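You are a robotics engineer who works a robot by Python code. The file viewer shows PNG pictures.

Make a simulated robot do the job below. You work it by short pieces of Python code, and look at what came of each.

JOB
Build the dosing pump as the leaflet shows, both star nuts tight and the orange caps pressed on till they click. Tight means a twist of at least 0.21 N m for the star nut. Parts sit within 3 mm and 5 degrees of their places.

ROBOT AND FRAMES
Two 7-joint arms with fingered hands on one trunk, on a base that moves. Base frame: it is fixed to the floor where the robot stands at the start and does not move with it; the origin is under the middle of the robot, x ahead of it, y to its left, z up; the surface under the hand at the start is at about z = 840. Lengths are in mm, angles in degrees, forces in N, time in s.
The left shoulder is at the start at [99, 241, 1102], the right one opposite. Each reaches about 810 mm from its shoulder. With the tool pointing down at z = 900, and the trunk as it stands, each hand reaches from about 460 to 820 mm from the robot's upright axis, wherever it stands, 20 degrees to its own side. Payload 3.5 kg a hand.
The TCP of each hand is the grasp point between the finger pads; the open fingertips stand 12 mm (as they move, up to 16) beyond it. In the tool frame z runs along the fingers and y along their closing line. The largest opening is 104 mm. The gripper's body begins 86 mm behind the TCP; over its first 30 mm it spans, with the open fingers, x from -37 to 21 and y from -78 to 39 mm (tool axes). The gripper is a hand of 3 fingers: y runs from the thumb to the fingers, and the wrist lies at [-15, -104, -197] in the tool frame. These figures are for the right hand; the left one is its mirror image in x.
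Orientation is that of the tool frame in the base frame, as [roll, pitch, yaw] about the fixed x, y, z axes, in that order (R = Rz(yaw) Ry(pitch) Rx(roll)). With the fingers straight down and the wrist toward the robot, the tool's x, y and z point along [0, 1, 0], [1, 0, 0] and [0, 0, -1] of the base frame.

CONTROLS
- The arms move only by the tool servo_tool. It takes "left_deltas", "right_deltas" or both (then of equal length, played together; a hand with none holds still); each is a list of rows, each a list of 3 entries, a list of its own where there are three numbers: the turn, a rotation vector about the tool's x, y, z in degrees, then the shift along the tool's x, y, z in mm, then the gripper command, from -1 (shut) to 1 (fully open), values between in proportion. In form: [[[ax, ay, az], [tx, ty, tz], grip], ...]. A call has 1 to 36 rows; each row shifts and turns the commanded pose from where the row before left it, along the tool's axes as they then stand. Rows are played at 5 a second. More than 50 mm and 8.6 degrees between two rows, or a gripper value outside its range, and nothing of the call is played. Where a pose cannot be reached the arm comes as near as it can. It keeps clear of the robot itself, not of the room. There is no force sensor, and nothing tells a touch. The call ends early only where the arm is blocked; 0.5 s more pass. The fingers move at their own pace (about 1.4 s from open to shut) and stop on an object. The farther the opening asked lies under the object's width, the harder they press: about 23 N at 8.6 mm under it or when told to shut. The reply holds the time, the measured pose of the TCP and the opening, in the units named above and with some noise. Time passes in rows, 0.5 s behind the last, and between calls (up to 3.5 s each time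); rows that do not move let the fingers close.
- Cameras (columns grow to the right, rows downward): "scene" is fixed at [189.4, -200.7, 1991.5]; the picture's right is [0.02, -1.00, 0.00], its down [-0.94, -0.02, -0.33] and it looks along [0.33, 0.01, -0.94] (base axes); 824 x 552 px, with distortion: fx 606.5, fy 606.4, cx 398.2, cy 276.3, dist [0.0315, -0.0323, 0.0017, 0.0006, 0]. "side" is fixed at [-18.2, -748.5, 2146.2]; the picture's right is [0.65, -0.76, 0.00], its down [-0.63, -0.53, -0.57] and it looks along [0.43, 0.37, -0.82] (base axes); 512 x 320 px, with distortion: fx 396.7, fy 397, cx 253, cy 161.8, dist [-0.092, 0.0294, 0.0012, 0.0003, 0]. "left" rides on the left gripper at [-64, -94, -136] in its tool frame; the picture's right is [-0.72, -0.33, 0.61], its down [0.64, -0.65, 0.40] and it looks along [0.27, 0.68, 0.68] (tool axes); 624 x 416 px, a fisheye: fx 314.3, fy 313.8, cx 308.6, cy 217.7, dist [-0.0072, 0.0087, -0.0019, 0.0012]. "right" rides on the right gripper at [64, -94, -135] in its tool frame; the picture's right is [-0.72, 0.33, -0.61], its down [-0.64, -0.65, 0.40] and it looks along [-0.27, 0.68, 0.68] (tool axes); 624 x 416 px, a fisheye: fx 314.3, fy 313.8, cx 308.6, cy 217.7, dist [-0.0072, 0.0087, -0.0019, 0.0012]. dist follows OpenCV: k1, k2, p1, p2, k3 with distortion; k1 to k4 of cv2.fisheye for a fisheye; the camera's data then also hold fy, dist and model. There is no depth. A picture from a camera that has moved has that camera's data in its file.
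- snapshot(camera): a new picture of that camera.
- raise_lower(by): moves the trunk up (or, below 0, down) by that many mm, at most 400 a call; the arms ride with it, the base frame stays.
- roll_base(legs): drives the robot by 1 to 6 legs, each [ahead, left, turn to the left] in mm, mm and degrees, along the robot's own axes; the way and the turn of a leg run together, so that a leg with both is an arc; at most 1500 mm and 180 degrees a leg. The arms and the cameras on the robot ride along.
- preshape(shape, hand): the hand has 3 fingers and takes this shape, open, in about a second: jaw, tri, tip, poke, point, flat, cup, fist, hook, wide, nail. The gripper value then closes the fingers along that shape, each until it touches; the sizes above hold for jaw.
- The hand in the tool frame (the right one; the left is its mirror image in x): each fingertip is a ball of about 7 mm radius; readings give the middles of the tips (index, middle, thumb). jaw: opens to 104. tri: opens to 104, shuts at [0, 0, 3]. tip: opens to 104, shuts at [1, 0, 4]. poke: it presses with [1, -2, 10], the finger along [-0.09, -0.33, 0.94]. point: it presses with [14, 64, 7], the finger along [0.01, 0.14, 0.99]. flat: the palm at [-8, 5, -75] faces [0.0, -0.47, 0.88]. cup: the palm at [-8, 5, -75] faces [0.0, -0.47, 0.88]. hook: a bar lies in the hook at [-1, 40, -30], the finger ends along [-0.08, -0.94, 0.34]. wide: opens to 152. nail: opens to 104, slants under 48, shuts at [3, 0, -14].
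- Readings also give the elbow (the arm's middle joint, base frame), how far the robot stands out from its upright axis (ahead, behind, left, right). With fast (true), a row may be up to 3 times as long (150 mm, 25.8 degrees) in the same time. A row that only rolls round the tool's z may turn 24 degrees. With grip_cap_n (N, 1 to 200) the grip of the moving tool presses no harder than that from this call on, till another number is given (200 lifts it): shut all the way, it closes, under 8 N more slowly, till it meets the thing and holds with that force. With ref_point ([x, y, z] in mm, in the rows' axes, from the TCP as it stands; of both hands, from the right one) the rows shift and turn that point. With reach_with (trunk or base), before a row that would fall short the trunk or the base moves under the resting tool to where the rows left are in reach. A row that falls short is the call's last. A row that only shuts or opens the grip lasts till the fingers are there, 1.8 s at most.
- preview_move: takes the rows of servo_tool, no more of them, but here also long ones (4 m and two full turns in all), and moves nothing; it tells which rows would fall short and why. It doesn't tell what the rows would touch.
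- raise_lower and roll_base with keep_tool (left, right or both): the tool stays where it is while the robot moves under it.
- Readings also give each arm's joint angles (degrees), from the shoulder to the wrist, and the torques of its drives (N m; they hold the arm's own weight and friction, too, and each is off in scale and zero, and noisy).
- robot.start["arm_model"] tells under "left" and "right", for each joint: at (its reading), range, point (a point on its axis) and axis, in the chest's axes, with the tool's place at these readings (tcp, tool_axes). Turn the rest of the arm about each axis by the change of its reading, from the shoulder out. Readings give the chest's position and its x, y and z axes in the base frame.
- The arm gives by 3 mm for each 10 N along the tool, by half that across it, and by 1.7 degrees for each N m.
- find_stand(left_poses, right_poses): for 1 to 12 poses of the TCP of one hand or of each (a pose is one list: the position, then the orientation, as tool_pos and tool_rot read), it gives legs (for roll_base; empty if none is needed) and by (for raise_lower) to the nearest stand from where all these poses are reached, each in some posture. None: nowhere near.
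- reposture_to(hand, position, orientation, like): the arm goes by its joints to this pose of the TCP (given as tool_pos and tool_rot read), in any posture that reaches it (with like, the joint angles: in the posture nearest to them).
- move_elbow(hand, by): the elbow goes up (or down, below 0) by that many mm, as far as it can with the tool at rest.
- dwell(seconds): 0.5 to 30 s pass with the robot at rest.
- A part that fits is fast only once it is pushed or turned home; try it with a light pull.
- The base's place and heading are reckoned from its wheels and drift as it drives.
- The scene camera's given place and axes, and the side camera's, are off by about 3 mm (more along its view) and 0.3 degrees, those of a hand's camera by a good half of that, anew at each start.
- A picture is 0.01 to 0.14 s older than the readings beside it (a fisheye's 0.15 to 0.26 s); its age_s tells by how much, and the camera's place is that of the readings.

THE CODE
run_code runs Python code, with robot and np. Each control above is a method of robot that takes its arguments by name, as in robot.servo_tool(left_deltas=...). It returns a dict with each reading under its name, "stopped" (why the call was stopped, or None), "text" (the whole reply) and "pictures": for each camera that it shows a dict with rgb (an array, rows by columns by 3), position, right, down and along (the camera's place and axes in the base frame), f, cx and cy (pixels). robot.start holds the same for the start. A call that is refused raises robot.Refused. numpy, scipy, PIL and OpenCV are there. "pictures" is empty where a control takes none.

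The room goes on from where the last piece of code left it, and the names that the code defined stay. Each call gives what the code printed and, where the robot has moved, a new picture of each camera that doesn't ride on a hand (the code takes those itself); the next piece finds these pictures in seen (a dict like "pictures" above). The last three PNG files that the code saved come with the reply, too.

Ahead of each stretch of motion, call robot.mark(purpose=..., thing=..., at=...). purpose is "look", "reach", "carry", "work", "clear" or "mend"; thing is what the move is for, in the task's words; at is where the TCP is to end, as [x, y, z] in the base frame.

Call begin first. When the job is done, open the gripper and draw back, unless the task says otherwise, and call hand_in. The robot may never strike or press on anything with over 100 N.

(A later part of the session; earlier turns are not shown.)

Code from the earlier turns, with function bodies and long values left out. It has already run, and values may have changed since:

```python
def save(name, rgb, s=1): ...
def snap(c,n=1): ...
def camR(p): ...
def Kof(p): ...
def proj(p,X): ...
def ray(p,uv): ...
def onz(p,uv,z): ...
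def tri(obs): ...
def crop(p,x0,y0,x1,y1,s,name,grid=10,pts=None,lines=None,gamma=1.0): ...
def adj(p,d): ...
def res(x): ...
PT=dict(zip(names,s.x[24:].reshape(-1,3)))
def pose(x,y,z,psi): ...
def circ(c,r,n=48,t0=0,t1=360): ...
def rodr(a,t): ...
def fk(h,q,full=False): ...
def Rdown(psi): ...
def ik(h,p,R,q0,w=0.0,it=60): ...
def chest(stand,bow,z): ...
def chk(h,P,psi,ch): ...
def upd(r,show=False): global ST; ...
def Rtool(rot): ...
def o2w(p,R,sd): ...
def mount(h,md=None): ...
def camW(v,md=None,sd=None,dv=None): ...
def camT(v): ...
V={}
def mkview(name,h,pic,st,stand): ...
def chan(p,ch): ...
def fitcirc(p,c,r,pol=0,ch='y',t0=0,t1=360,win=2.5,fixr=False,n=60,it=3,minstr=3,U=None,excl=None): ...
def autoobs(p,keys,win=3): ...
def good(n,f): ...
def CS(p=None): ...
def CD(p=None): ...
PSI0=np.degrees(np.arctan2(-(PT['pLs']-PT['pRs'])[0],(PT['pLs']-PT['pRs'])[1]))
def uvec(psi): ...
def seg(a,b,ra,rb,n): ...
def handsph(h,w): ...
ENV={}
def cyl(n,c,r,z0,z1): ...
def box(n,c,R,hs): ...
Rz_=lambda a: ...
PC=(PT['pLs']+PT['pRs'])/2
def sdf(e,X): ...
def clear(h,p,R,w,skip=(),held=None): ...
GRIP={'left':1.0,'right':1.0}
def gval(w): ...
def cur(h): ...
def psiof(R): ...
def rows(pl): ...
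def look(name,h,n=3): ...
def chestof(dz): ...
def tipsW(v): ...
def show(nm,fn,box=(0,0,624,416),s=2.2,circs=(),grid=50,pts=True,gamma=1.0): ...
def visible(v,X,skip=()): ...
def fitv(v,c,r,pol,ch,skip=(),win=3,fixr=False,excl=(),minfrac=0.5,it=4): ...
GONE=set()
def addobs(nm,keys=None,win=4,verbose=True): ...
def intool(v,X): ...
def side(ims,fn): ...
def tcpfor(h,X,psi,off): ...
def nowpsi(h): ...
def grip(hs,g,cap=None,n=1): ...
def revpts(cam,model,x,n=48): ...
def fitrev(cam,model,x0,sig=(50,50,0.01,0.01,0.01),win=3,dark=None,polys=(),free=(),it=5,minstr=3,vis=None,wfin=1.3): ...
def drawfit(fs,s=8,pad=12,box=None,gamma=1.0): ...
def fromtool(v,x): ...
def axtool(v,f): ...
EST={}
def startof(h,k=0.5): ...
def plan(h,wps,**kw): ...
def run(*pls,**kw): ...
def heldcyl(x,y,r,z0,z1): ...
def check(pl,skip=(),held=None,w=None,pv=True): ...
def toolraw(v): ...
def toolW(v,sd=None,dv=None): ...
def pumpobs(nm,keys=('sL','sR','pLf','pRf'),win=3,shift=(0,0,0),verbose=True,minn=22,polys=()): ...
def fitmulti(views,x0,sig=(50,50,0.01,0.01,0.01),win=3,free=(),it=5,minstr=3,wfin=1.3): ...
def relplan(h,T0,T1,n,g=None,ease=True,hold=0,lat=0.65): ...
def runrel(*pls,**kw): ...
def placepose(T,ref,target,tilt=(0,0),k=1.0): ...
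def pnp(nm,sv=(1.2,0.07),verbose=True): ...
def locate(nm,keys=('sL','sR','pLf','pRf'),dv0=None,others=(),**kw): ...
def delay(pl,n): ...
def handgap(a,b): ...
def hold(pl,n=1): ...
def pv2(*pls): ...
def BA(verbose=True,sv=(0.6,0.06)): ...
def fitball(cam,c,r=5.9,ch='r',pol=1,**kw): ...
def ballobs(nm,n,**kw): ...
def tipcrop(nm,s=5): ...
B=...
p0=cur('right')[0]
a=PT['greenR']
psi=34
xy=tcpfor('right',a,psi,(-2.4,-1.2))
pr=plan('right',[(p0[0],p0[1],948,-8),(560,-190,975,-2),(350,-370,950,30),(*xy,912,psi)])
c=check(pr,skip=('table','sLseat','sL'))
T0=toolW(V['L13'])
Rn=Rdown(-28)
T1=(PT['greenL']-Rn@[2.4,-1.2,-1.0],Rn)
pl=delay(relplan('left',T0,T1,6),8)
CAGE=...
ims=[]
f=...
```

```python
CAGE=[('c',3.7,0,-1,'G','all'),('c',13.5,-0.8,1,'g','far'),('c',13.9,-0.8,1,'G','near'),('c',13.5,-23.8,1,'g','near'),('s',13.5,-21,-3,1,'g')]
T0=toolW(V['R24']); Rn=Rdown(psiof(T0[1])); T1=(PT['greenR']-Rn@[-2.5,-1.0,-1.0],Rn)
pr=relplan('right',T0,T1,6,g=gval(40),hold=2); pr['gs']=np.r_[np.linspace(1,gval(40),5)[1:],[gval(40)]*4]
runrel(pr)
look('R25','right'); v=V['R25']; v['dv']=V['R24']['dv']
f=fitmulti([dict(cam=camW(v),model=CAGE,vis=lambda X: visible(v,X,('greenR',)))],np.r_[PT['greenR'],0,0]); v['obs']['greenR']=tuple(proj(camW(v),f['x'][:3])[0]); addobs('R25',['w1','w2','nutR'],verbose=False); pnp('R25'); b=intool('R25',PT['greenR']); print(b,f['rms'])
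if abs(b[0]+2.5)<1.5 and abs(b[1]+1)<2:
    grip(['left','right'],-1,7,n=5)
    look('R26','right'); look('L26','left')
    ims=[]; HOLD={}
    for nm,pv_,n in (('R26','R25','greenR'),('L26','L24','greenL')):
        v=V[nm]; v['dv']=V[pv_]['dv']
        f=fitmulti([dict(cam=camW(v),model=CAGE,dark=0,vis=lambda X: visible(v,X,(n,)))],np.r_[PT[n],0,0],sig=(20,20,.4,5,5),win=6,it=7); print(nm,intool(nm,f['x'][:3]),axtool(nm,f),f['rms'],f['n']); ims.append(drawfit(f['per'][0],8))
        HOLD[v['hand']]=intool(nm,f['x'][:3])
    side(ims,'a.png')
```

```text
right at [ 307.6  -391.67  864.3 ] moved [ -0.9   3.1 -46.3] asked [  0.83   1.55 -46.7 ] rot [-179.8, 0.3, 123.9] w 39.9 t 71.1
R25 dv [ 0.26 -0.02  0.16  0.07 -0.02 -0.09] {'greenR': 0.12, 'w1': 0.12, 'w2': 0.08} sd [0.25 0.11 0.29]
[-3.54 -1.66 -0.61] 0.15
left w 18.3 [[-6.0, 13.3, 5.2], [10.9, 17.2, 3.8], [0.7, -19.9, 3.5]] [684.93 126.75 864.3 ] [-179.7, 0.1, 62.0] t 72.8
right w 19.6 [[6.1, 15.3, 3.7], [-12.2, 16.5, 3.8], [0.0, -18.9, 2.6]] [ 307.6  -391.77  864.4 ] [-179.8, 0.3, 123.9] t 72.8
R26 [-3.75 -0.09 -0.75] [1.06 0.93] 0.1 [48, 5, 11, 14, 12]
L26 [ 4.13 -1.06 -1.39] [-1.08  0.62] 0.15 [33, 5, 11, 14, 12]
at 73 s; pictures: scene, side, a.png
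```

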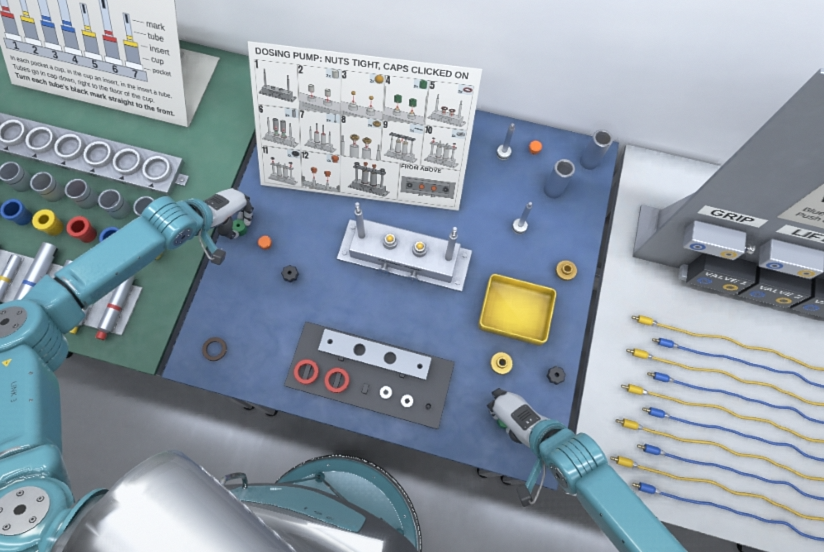

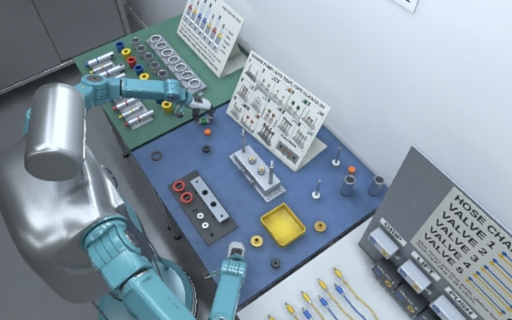

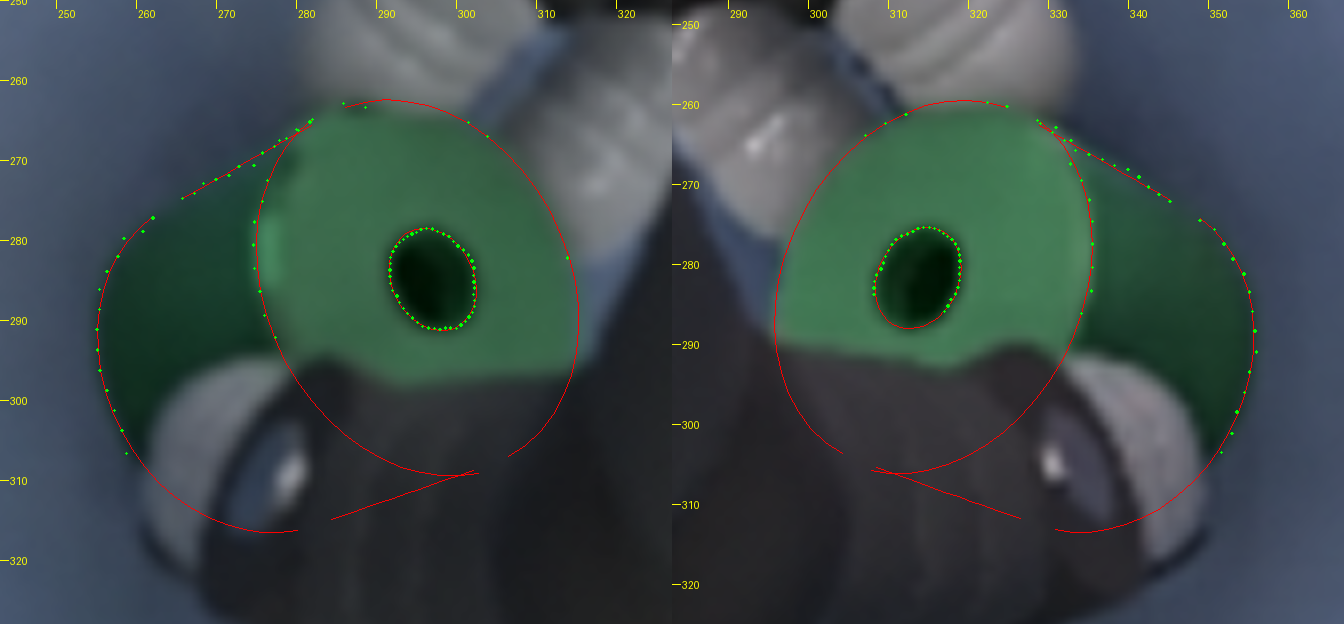

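```python
for n in ('greenL','greenR'): ENV.pop(n); GONE.add(n)
def refreshenv():
    global PC,PSI0
    PC=(PT['pLf']+PT['pRf'])/2; d=PT['pLf']-PT['pRf']; PSI0=np.degrees(np.arctan2(-d[0],d[1]))
    for n,m in (('pLs','pLf'),('pRs','pRf'),('pLst','pLf'),('pRst','pRf'),('sL','sL'),('sR','sR'),('sLseat','sL'),('sRseat','sR')):
        if n in ENV: ENV[n][1][:]=PT[m][:2]
    for n in ENV:
        if n in PT and ENV[n][0]=='c' and n not in('pLs','pRs'): ENV[n][1][:]=PT[n][:2]
refreshenv()
p0=cur('left')[0]; psi=-20; xy=tcpfor('left',PT['sL'],psi,(-HOLD['left'][0],HOLD['left'][1]))
pl=plan('left',[(p0[0],p0[1],890,-28),(650,-10,1050,-25),(640,-110,1080,-22),(*xy,1020,psi),(*xy,953,psi)],slow=(15,12))
cl=check(pl,held=heldcyl(4,-1,13.5,-1,23),w=20,skip=('table',),pv=False)
p0=cur('right')[0]
pr=plan('right',[(p0[0],p0[1],890,34),(465,-335,1000,12)])
cr=check(pr,held=heldcyl(-3.7,0,13.5,-1,23),w=20,skip=('table',),pv=False); print(handgap(pl,pr))
if cl[0]>8 and cr[0]>8 and pv2(pl,pr):
    robot.mark(purpose='carry',thing='green cage',at=[xy[0],xy[1],927])
    run(hold(pl,2),pr); look('L27','left'); look('R27','right')
    locate('L27',('pLf','pRf'),others=('gl1',)); locate('R27',('pLf','pRf'),others=('b1','b2','b3','b4','w1','w2','nutL','gl1'))
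    vl,vr=V['L27'],V['R27']
    f=fitmulti([dict(cam=camW(vl),model=CAGE,vis=lambda X: visible(vl,X,('sLseat','sL'))),dict(cam=camW(vr),model=CAGE[3:],polys=[])],np.r_[fromtool('L27',HOLD['left']),0,0],sig=(20,20,1,6,6),win=4,it=7)
    bot=f['x'][:3]-24*f['axis']; print(intool('L27',f['x'][:3]),axtool('L27',f),f['sd'],f['rms'],f['n'],'bottom-socket',bot-PT['sL'])
    side([drawfit(f['per'][0],7,pad=30),drawfit(f['per'][1],9,pad=22)],'a.png')
```

```text
left 17 rows; clearance [(11.1, 'sLseat', 17.0, 57), (12.0, 'pLst', 11.0, 45), (25.8, 'sL', 17.0, 43), (30.7, 'pLs', 12.3, 43)] 
right 10 rows; clearance [(52.6, 'gl2', 0.0, 14), (97.8, 'nutR', 0.0, 11), (104.0, 'pRst', 10.0, 5), (107.0, 'tray', 10.0, 49)] 
81.4
['every row is in reach']
left at [ 642.57 -183.4   952.4 ] err [-0.11 -1.15 -0.6 ] rot [-180.0, 0.4, 69.8] w 17.9 t 76.9
right at [ 465.54 -334.8  1002.3 ] err [0.54 0.2  2.3 ] rot [179.7, -0.2, 102.0] w 19.9 t 76.9
L27 dv [ 0.22  0.06  0.27  0.01 -0.   -0.02] {'pLf': 0.04, 'pRf': 0.03} sd [0.18 0.16 0.25]
R27 dv [-0.73 -0.44 -0.3   0.02 -0.    0.01] {'pLf': 0.11, 'pRf': 0.08, 'b1': 0.05, 'b2': 0.03, 'b3': 0.04, 'b4': 0.12, 'w2': 0.13, 'nutL': 0.07} sd [0.2  0.16 0.29]
[ 4.47 -1.49 -2.14] [-2.42  2.2 ] [0.27 0.08 0.31 0.33 0.73] 0.15 [30, 6, 7, 7, 12, 17, 12] bottom-socket [-0.83  0.94 27.09]
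at 77 s; pictures: scene, side, a.png
```

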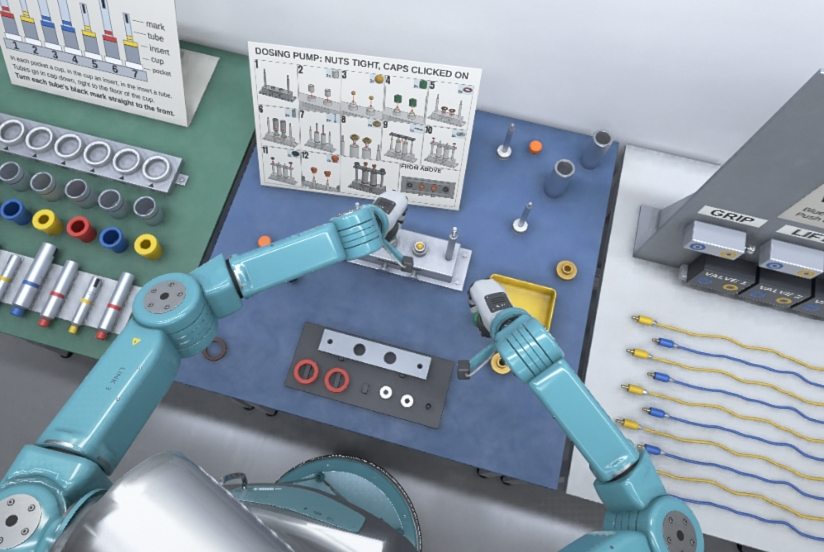

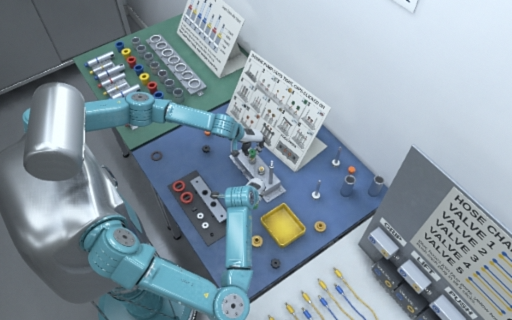

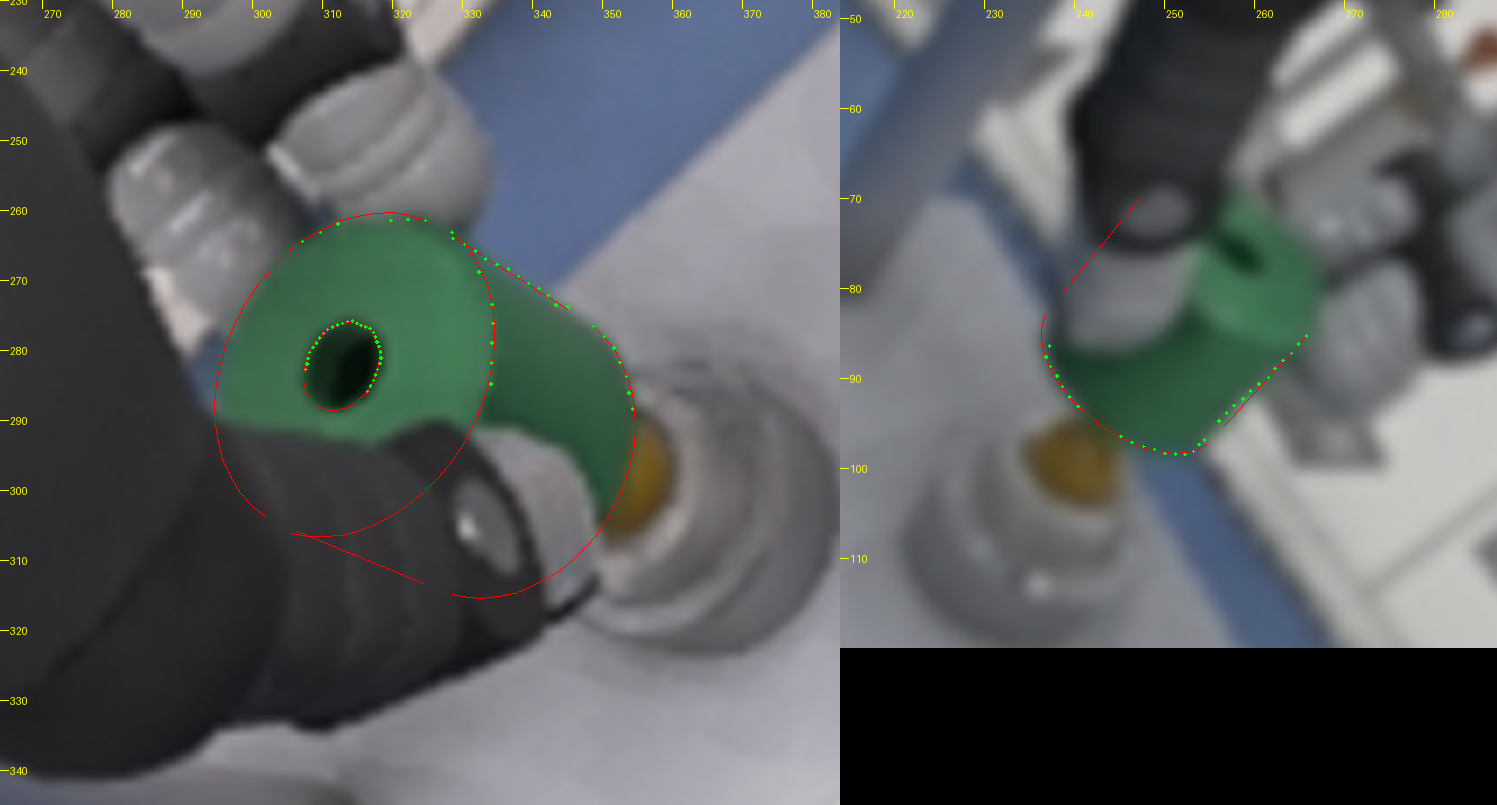

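```python
tgt=PT['sL']+[0.25,-0.15,0]
T0=toolW(vl); T1=placepose(T0,bot,tgt+[0,0,9.8],f['x'][3:],0.85); H=intool('L27',f['x'][:3]); tl=f['x'][3:]*0.15
runrel(relplan('left',T0,T1,4,hold=2,lat=0.5))
look('L28','left'); look('R28','right'); V['R28']['dv']=V['R27']['dv']; locate('L28',('pLf','pRf'),dv0=vl['dv']); vl,vr=V['L28'],V['R28']
f=fitmulti([dict(cam=camW(vl),model=CAGE,vis=lambda X: visible(vl,X,('sLseat','sL'))),dict(cam=camW(vr),model=CAGE[3:],polys=[])],np.r_[fromtool('L28',H),tl],sig=(20,20,1,3,3),win=3,it=6)
bot=f['x'][:3]-24*f['axis']; print(intool('L28',f['x'][:3]),f['x'][3:],f['sd'],f['rms'],f['n'],'bottom-target',bot-tgt)
side([drawfit(f['per'][0],7,pad=22),drawfit(f['per'][1],9,pad=22)],'a.png')
```

```text
left at [ 643.97 -182.4   936.7 ] moved [  1.4   1.  -15.7] asked [  0.64  -0.2  -17.07] rot [178.1, 2.1, 69.7] w 17.9 t 78.3
L28 dv [ 0.31  0.82  1.01  0.   -0.   -0.  ] {'pLf': 0.03, 'pRf': 0.01} sd [0.17 0.14 0.23]
[ 4.45 -1.68 -2.31] [0.38 0.06] [0.29 0.08 0.32 0.35 0.49] 0.2 [29, 10, 8, 13, 12, 19, 12] bottom-target [ 0.24  0.66 12.08]
at 78 s; pictures: scene, side, a.png
```

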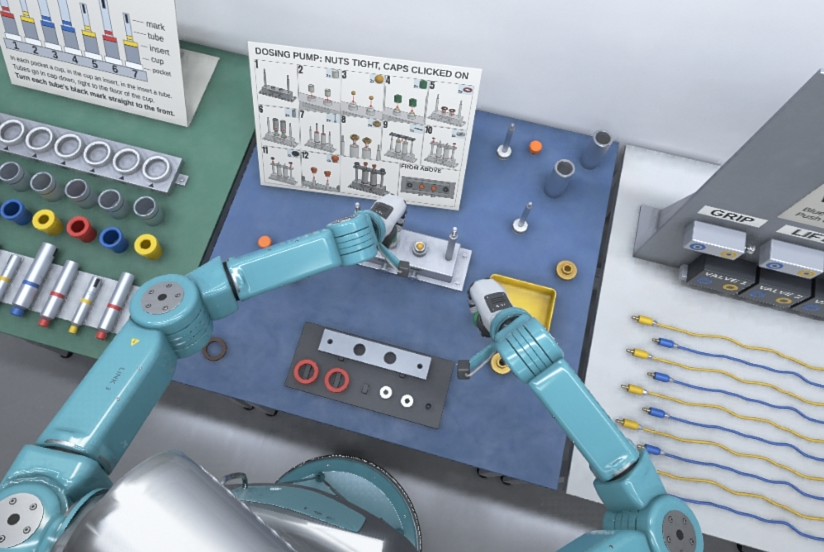

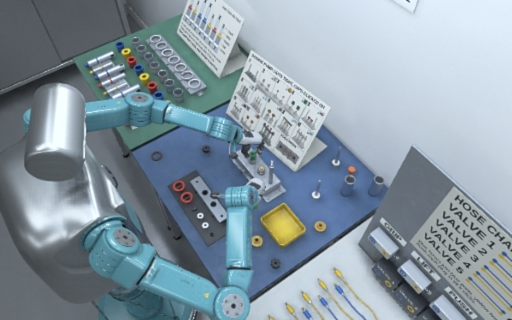

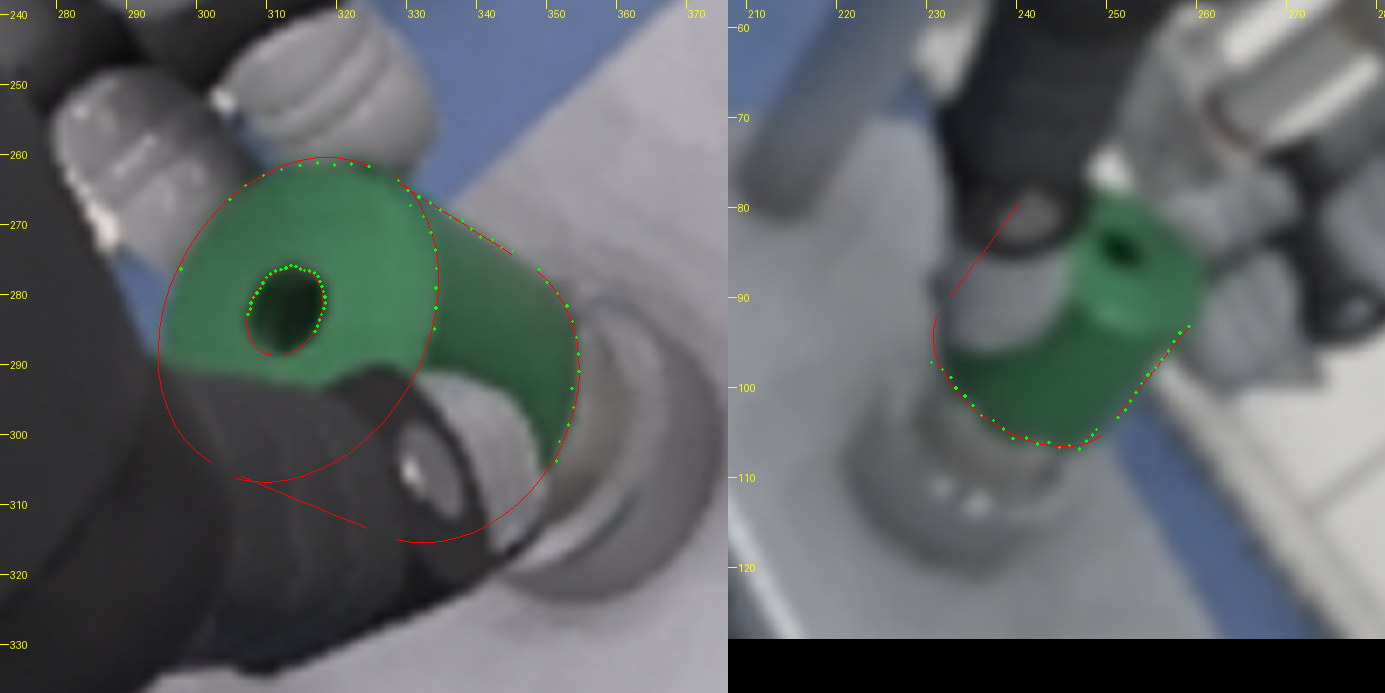

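```python
T0=toolW(vl); d=tgt-bot; T1=(T0[0]+d+[0,0,0.2],T0[1]); H=intool('L28',f['x'][:3])
runrel(relplan('left',T0,T1,4,hold=2,lat=0.26))
look('L29','left'); look('R29','right'); V['R29']['dv']=V['R27']['dv']; locate('L29',('pLf','pRf'),dv0=vl['dv']); vl,vr=V['L29'],V['R29']
f=fitmulti([dict(cam=camW(vl),model=CAGE,vis=lambda X: visible(vl,X,('sLseat','sL'))),dict(cam=camW(vr),model=CAGE[3:],polys=[])],np.r_[fromtool('L29',H),0,0],sig=(20,20,2,3,3),win=3,it=6)
bot=f['x'][:3]-24*f['axis']; print(intool('L29',f['x'][:3]),f['x'][3:],f['sd'],f['rms'],f['n'],'bottom-target',bot-tgt)
side([drawfit(f['per'][0],7,pad=22),drawfit(f['per'][1],9,pad=22)],'a.png')
```

```text
left at [ 643.47 -183.2   926.  ] moved [ -0.5  -0.8 -10.7] asked [ -0.24  -0.66 -11.88] rot [178.1, 2.1, 69.7] w 16.7 t 80.0
L29 dv [ 0.06 -1.    0.64  0.   -0.   -0.01] {'pLf': 0.02, 'pRf': 0.02} sd [0.16 0.13 0.21]
[ 6.24 -1.31 -3.73] [-1.41  3.35] [0.4  0.08 0.46 0.33 0.62] 0.24 [23, 7, 8, 12, 12, 18, 12] bottom-target [-0.64  0.61  2.05]
at 80 s; pictures: scene, side, a.png
```

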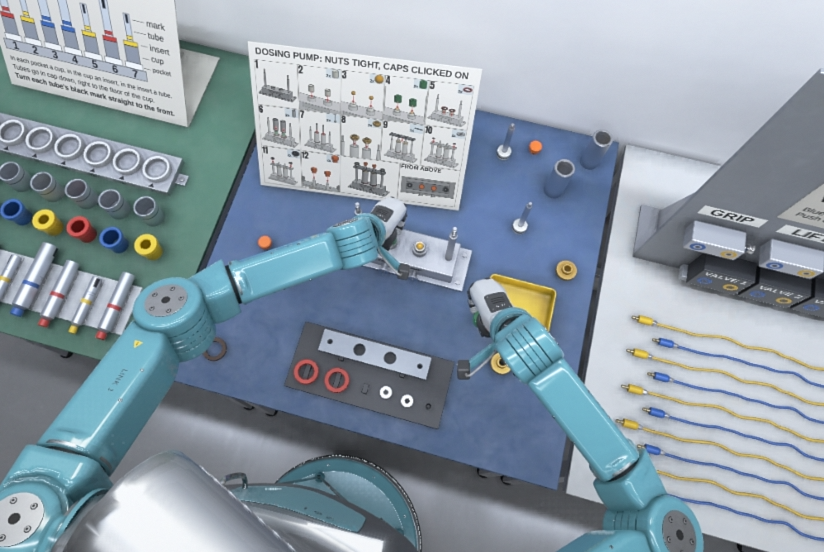

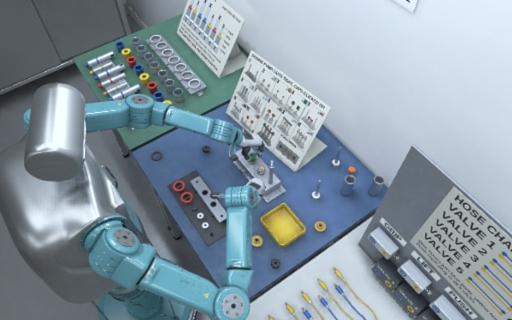

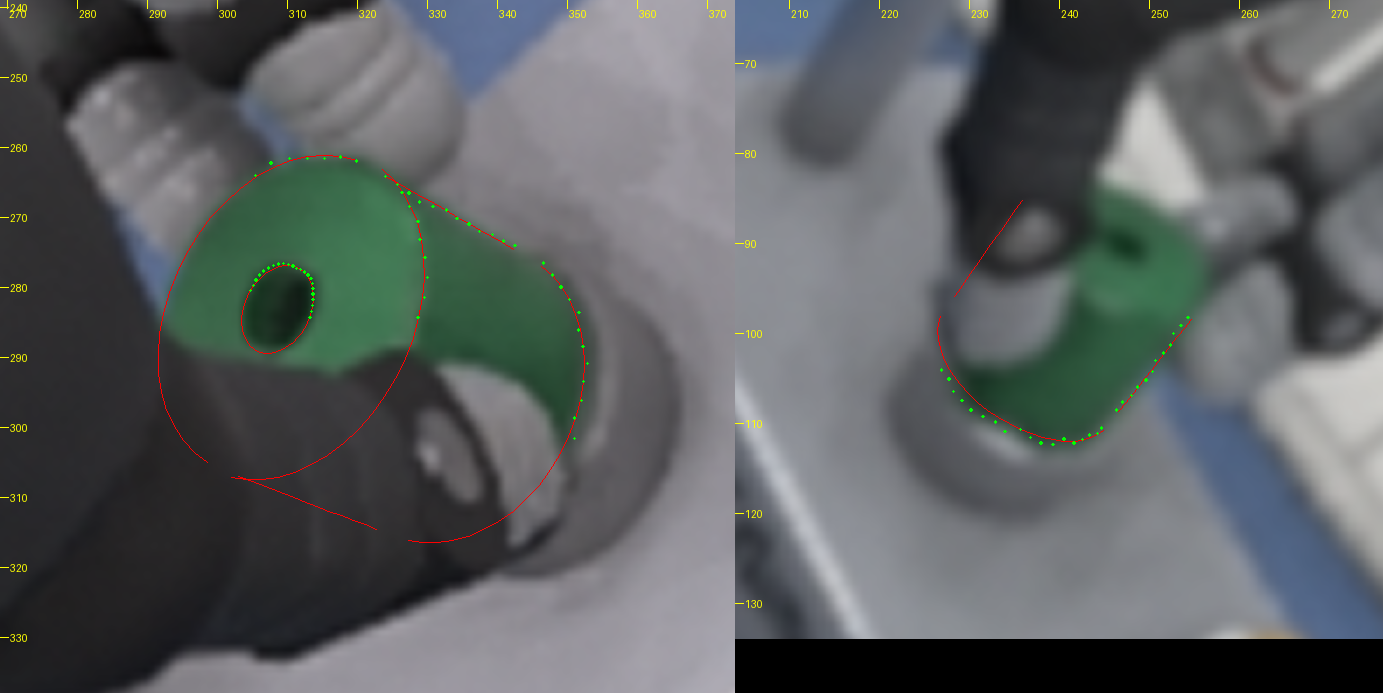

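```python
robot.mark(purpose='clear',thing='green cage',at=[392,-26,890])
grip(['left'],gval(40),n=2)
look('L30','left'); look('R30','right'); V['R30']['dv']=V['R27']['dv']; locate('L30',('pLf','pRf'),dv0=vl['dv']); vl,vr=V['L30'],V['R30']
f=fitmulti([dict(cam=camW(vl),model=CAGE,vis=lambda X: visible(vl,X,('sLseat','sL'))),dict(cam=camW(vr),model=CAGE,polys=[[(215,80),(238,80),(234,104),(215,106)]])],np.r_[PT['sL']+[0,0,24.5],0,0],sig=(20,20,3,5,5),win=4,it=7)
bot=f['x'][:3]-24*f['axis']; print(f['x'][3:],f['sd'],f['rms'],f['n'],'bottom-socket',bot-PT['sL'],'top',f['x'][:3]-PT['sL'])
side([drawfit(f['per'][0],7,pad=22),drawfit(f['per'][1],9,pad=22)],'a.png')
```

```text
left w 36.8 [[-5.8, 27.4, 5.8], [11.5, 26.6, 3.4], [-0.3, -28.0, 3.0]] [ 643.77 -182.9   925.5 ] [178.1, 2.1, 69.7] t 81.5
L30 dv [ 0.18 -0.8   0.5  -0.    0.    0.  ] {'pRf': 0.02} sd [0.52 0.55 1.01]
[0.05 0.55] [0.17 0.06 0.19 0.28 0.28] 0.23 [48, 16, 13, 13, 12, 48, 23, 17, 17, 12] bottom-socket [0.25 0.42 0.99] top [ 0.48  0.4  24.98]
at 82 s; pictures: scene, side, a.png
```

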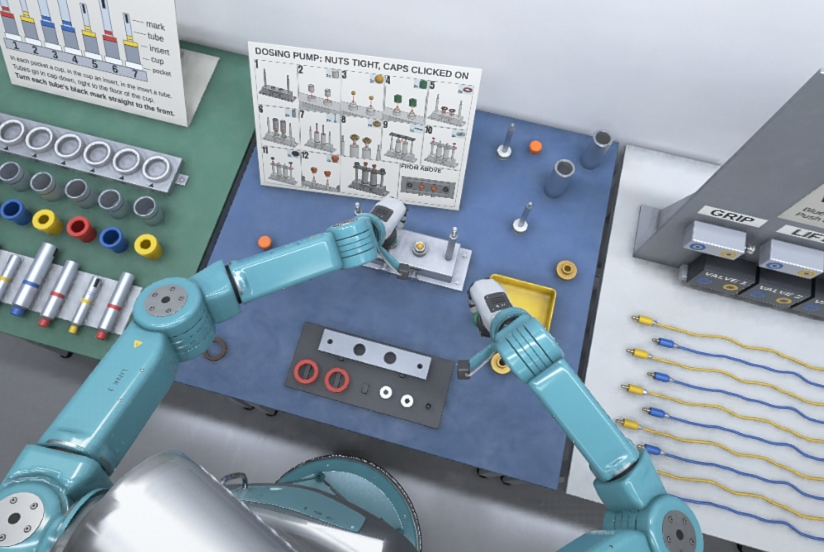

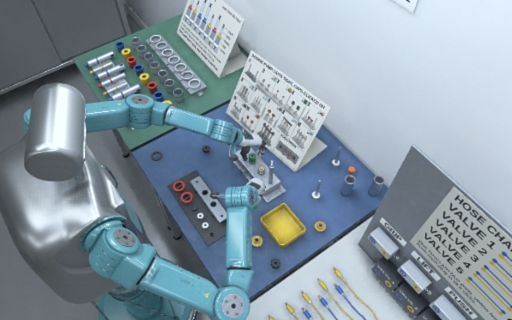

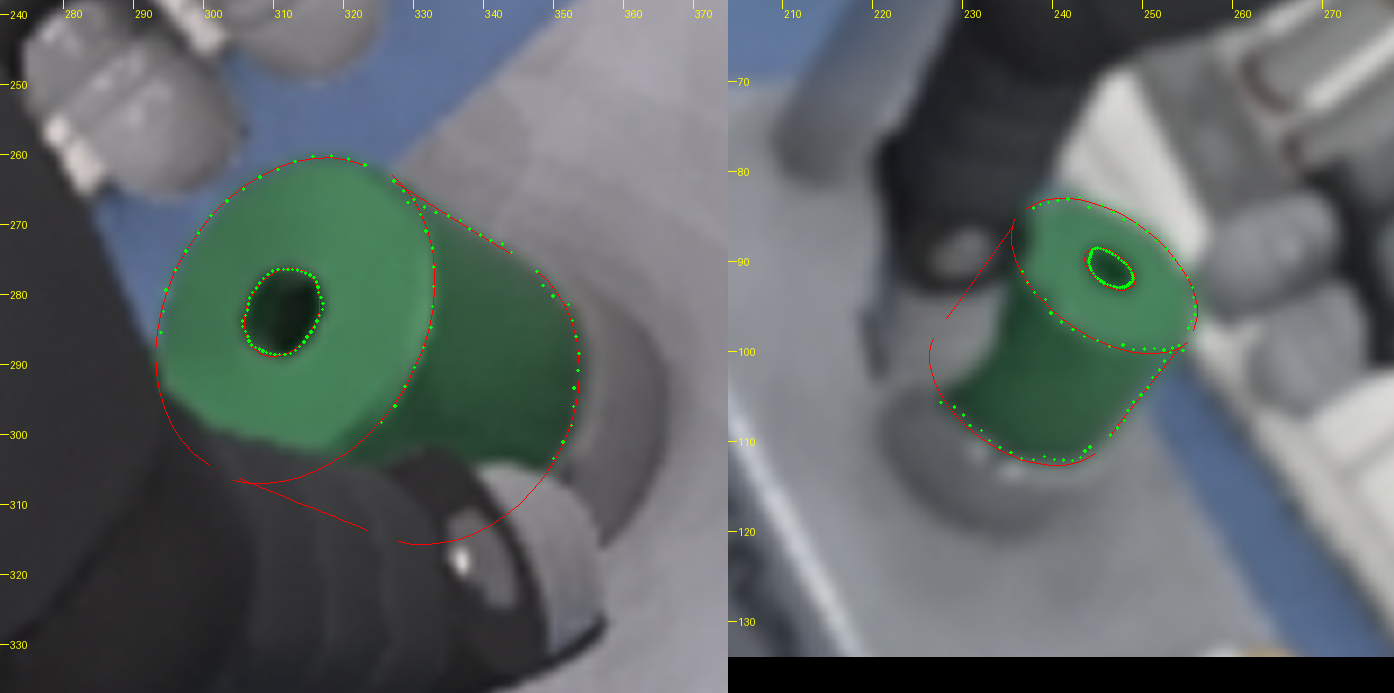

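```python
ENV.pop('sLseat'); cyl('sLseat',PT['sL'],13.5,902,929)
p0=cur('left')[0]; a=PT['ring1']; psi=-56; xy=tcpfor('left',a,psi,(-2.4,-0.8))
pl=plan('left',[(p0[0],p0[1],955,-20),(565,-155,975,-26),(430,-50,935,-52),(*xy,892,psi)],g=gval(54),gspan=(0.3,0.8),slow=(10,10))
cl=check(pl,skip=('table','sLseat','sL'),pv=False)
psi=-10; xy=tcpfor('right',PT['sR'],psi,HOLD['right'][:2])
pr=delay(plan('right',[(560,-250,985,-4),(*xy,972,psi),(*xy,953,psi)],slow=(15,12)),6)
cr=check(pr,held=heldcyl(-3.7,0,13.5,-1,23),w=20,skip=('table',),pv=False); print(handgap(pl,pr))
if cl[0]>8 and cr[0]>8 and handgap(pl,pr)>35 and pv2(pl,pr):
    robot.mark(purpose='carry',thing='green cage',at=[xy[0],xy[1],927])
    run(hold(pl,2),hold(pr,2)); look('L31','left'); look('R31','right')
    locate('R31',('pLf','pRf')); vr=V['R31']
    f=fitmulti([dict(cam=camW(vr),model=CAGE,vis=lambda X: visible(vr,X,('sRseat','sR')))],np.r_[fromtool('R31',HOLD['right']+[0,0,-0.5]),0,0],sig=(20,20,.5,6,6),win=4,it=7)
    bot=f['x'][:3]-24*f['axis']; print(intool('R31',f['x'][:3]),axtool('R31',f),f['sd'],f['rms'],f['n'],'bottom-socket',bot-PT['sR'])
    drawfit(f['per'][0],7,pad=35).save('a.png'); show('L31','b.png')
```

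```text
left 15 rows; clearance [(17.1, 'bridge', 15.0, 10), (20.3, 'pLst', 0.0, 31), (23.5, 'ring1', 15.0, 20), (23.7, 'block', 0.0, 0)] 
right 17 rows; clearance [(11.1, 'sRseat', 17.0, 53), (13.2, 'pRst', 11.7, 15), (19.0, 'pRs', 12.0, 14), (25.8, 'sR', 17.0, 43)] 
84.9
['every row is in reach']
left at [390.8  -27.28 890.5 ] err [-0.63  0.9  -1.5 ] rot [180.0, 0.3, 34.3] w 52.2 t 85.4
right at [ 629.03 -233.42  951.1 ] err [ 0.11 -1.08 -1.9 ] rot [179.9, -0.1, 80.1] w 19.3 t 85.4
R31 dv [ 0.57  0.58  0.26 -0.01  0.    0.02] {'pLf': 0.04, 'pRf': 0.06} sd [0.17 0.16 0.25]
[-3.64 -1.18 -1.35] [0.75 0.78] [0.24 0.23 0.41 0.28 0.52] 0.1 [39, 8, 8, 8, 12] bottom-socket [-0.14 -0.24 25.2 ]
at 85 s; pictures: scene, side, a.png, b.png
```

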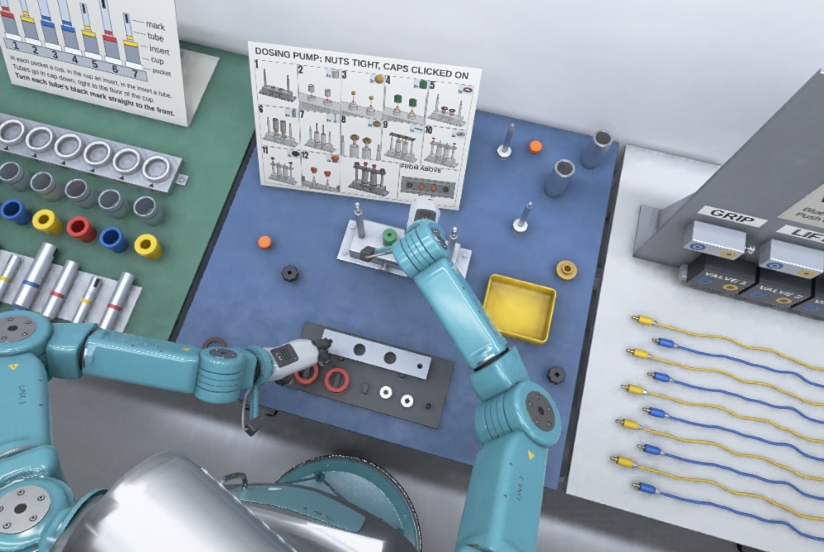

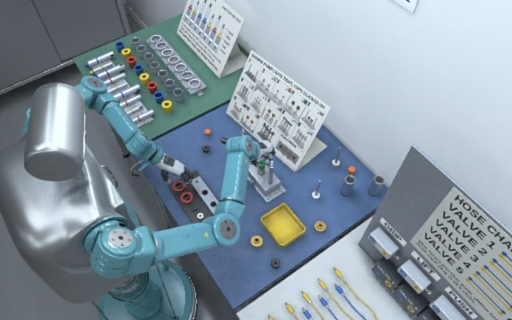

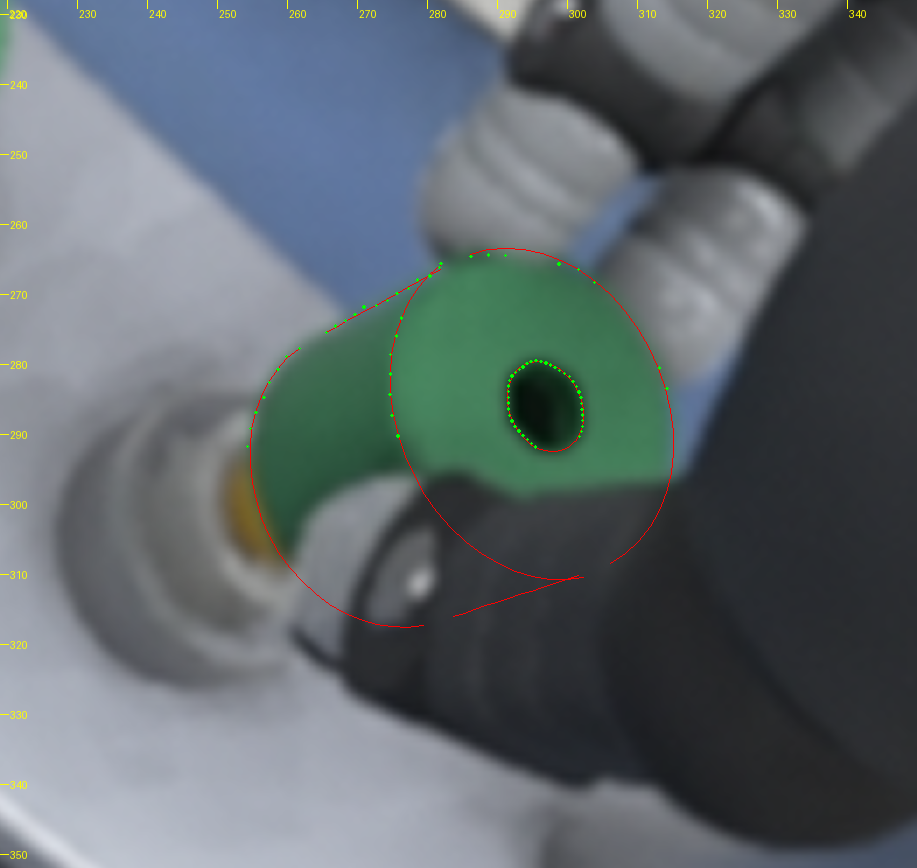

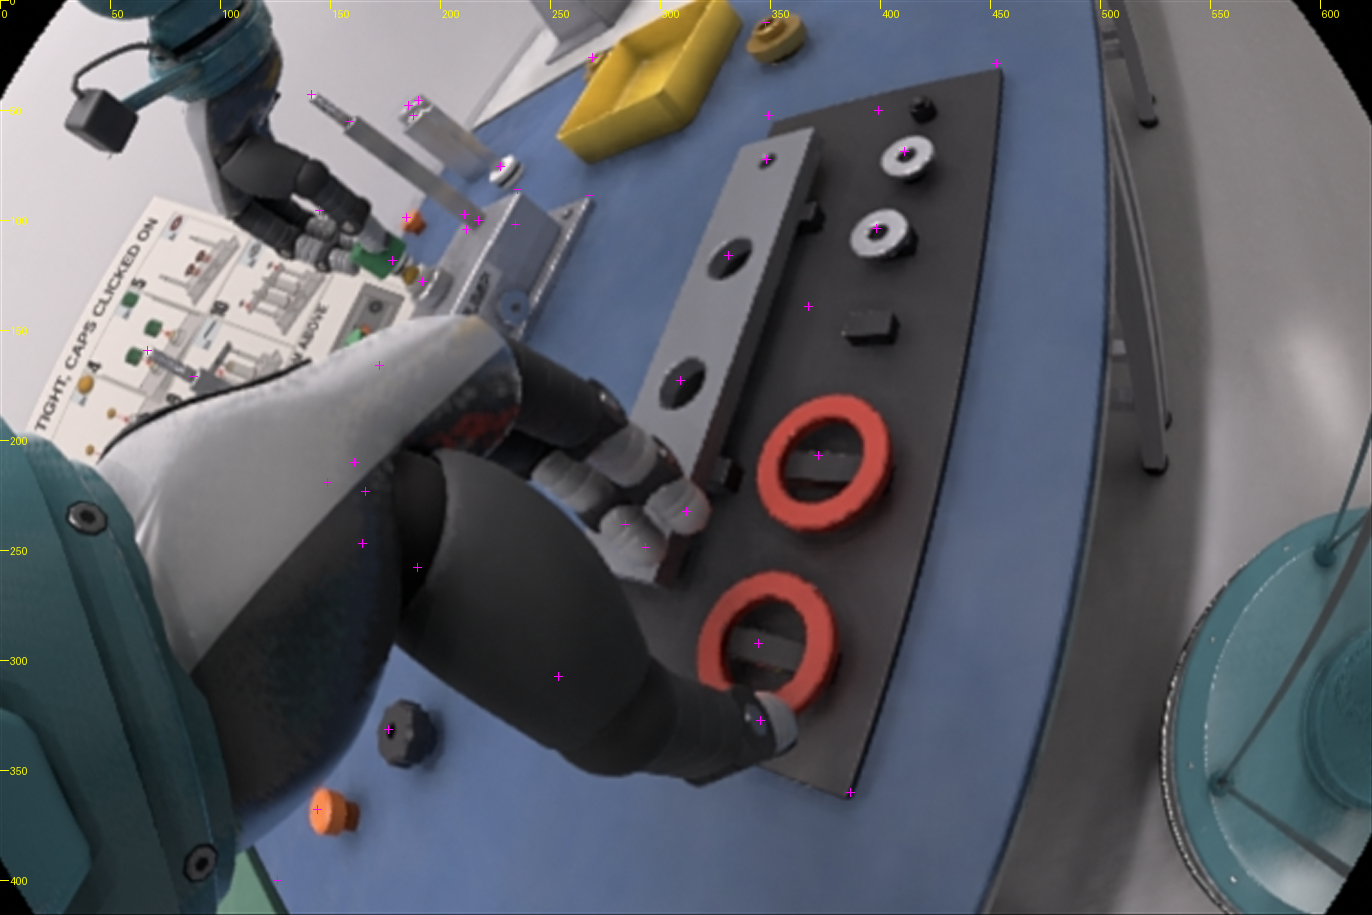

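```python
tgt=PT['sR']+[0.35,-0.1,0]
T0=toolW(vr); T1=placepose(T0,bot,tgt+[0,0,10.5],f['x'][3:],0.8); H=intool('R31',f['x'][:3]); tl=f['x'][3:]*0.2
runrel(relplan('right',T0,T1,3,hold=2,lat=0.5))
look('R32','right'); locate('R32',('pLf','pRf'),dv0=vr['dv']); vr=V['R32']
f=fitmulti([dict(cam=camW(vr),model=CAGE,vis=lambda X: visible(vr,X,('sRseat','sR')))],np.r_[fromtool('R32',H),tl],sig=(20,20,.3,3,3),win=3,it=6)
bot=f['x'][:3]-24*f['axis']; d=tgt-bot; print(intool('R32',f['x'][:3]),f['x'][3:],f['rms'],f['n'],'bottom-target',-d)
if np.hypot(d[0],d[1])<1.5:
    T0=toolW(vr); runrel(relplan('right',T0,(T0[0]+d+[0,0,1.5],T0[1]),3,lat=0.34))
    robot.mark(purpose='clear',thing='green cage',at=[378,-84,890])
    grip(['right'],gval(40),n=2)
    look('R33','right'); locate('R33',('pLf','pRf'),dv0=vr['dv']); vr=V['R33']; ims=[]
    for n in ('sL','sR'):
        f=fitmulti([dict(cam=camW(vr),model=CAGE,vis=lambda X: visible(vr,X,(n+'seat',n)))],np.r_[PT[n]+[0,0,25],0,0],sig=(1,1,3,3,3),win=4,it=7); print(n,f['x'][:3]-PT[n],f['x'][3:],f['sd'],f['rms']); ims.append(drawfit(f['per'][0],6,pad=20))
    side(ims,'a.png')
RING=[('c',23,2,1,'red','far'),('c',23,-2,1,'red','near'),('c',16,2,-1,'red','near'),('c',16,-2,-1,'red','far')]
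vl=V['L31']; ims=[]
for n in ('ring1','ring2'):
    g=fitmulti([dict(cam=camW(vl),model=RING,vis=lambda X: visible(vl,X,(n,)))],np.r_[PT[n],0,0],free=[((0,1),'r'),((2,3),'r'),((1,3),'z')],win=4,it=7); print(n,g['x'][:3]-PT[n],g['ex'],g['rms'],g['n']); ims.append(drawfit(g['per'][0],7))
side(ims,'b.png')
```

```text
right at [ 629.73 -234.01  937.5 ] moved [  0.7  -0.6 -13.6] asked [  0.24  -0.02 -14.66] rot [179.5, -0.7, 80.0] w 19.3 t 86.5
R32 dv [-0.6  -0.05 -0.37 -0.    0.    0.  ] {'pLf': 0.01} sd [0.65 0.26 1.04]
[-3.67 -1.21 -1.36] [-0.41  0.03] 0.11 [39, 8, 8, 14, 12] bottom-target [-2.16 -1.11 10.93]
ring1 [-2.03  1.19 -0.  ] [-0.52 -1.43  3.72] 0.13 [16, 17, 18, 17]
ring2 [-1.72  2.3  -0.  ] [-0.42 -1.49  4.28] 0.15 [24, 24, 24, 24]
at 87 s; pictures: scene, side, b.png
```

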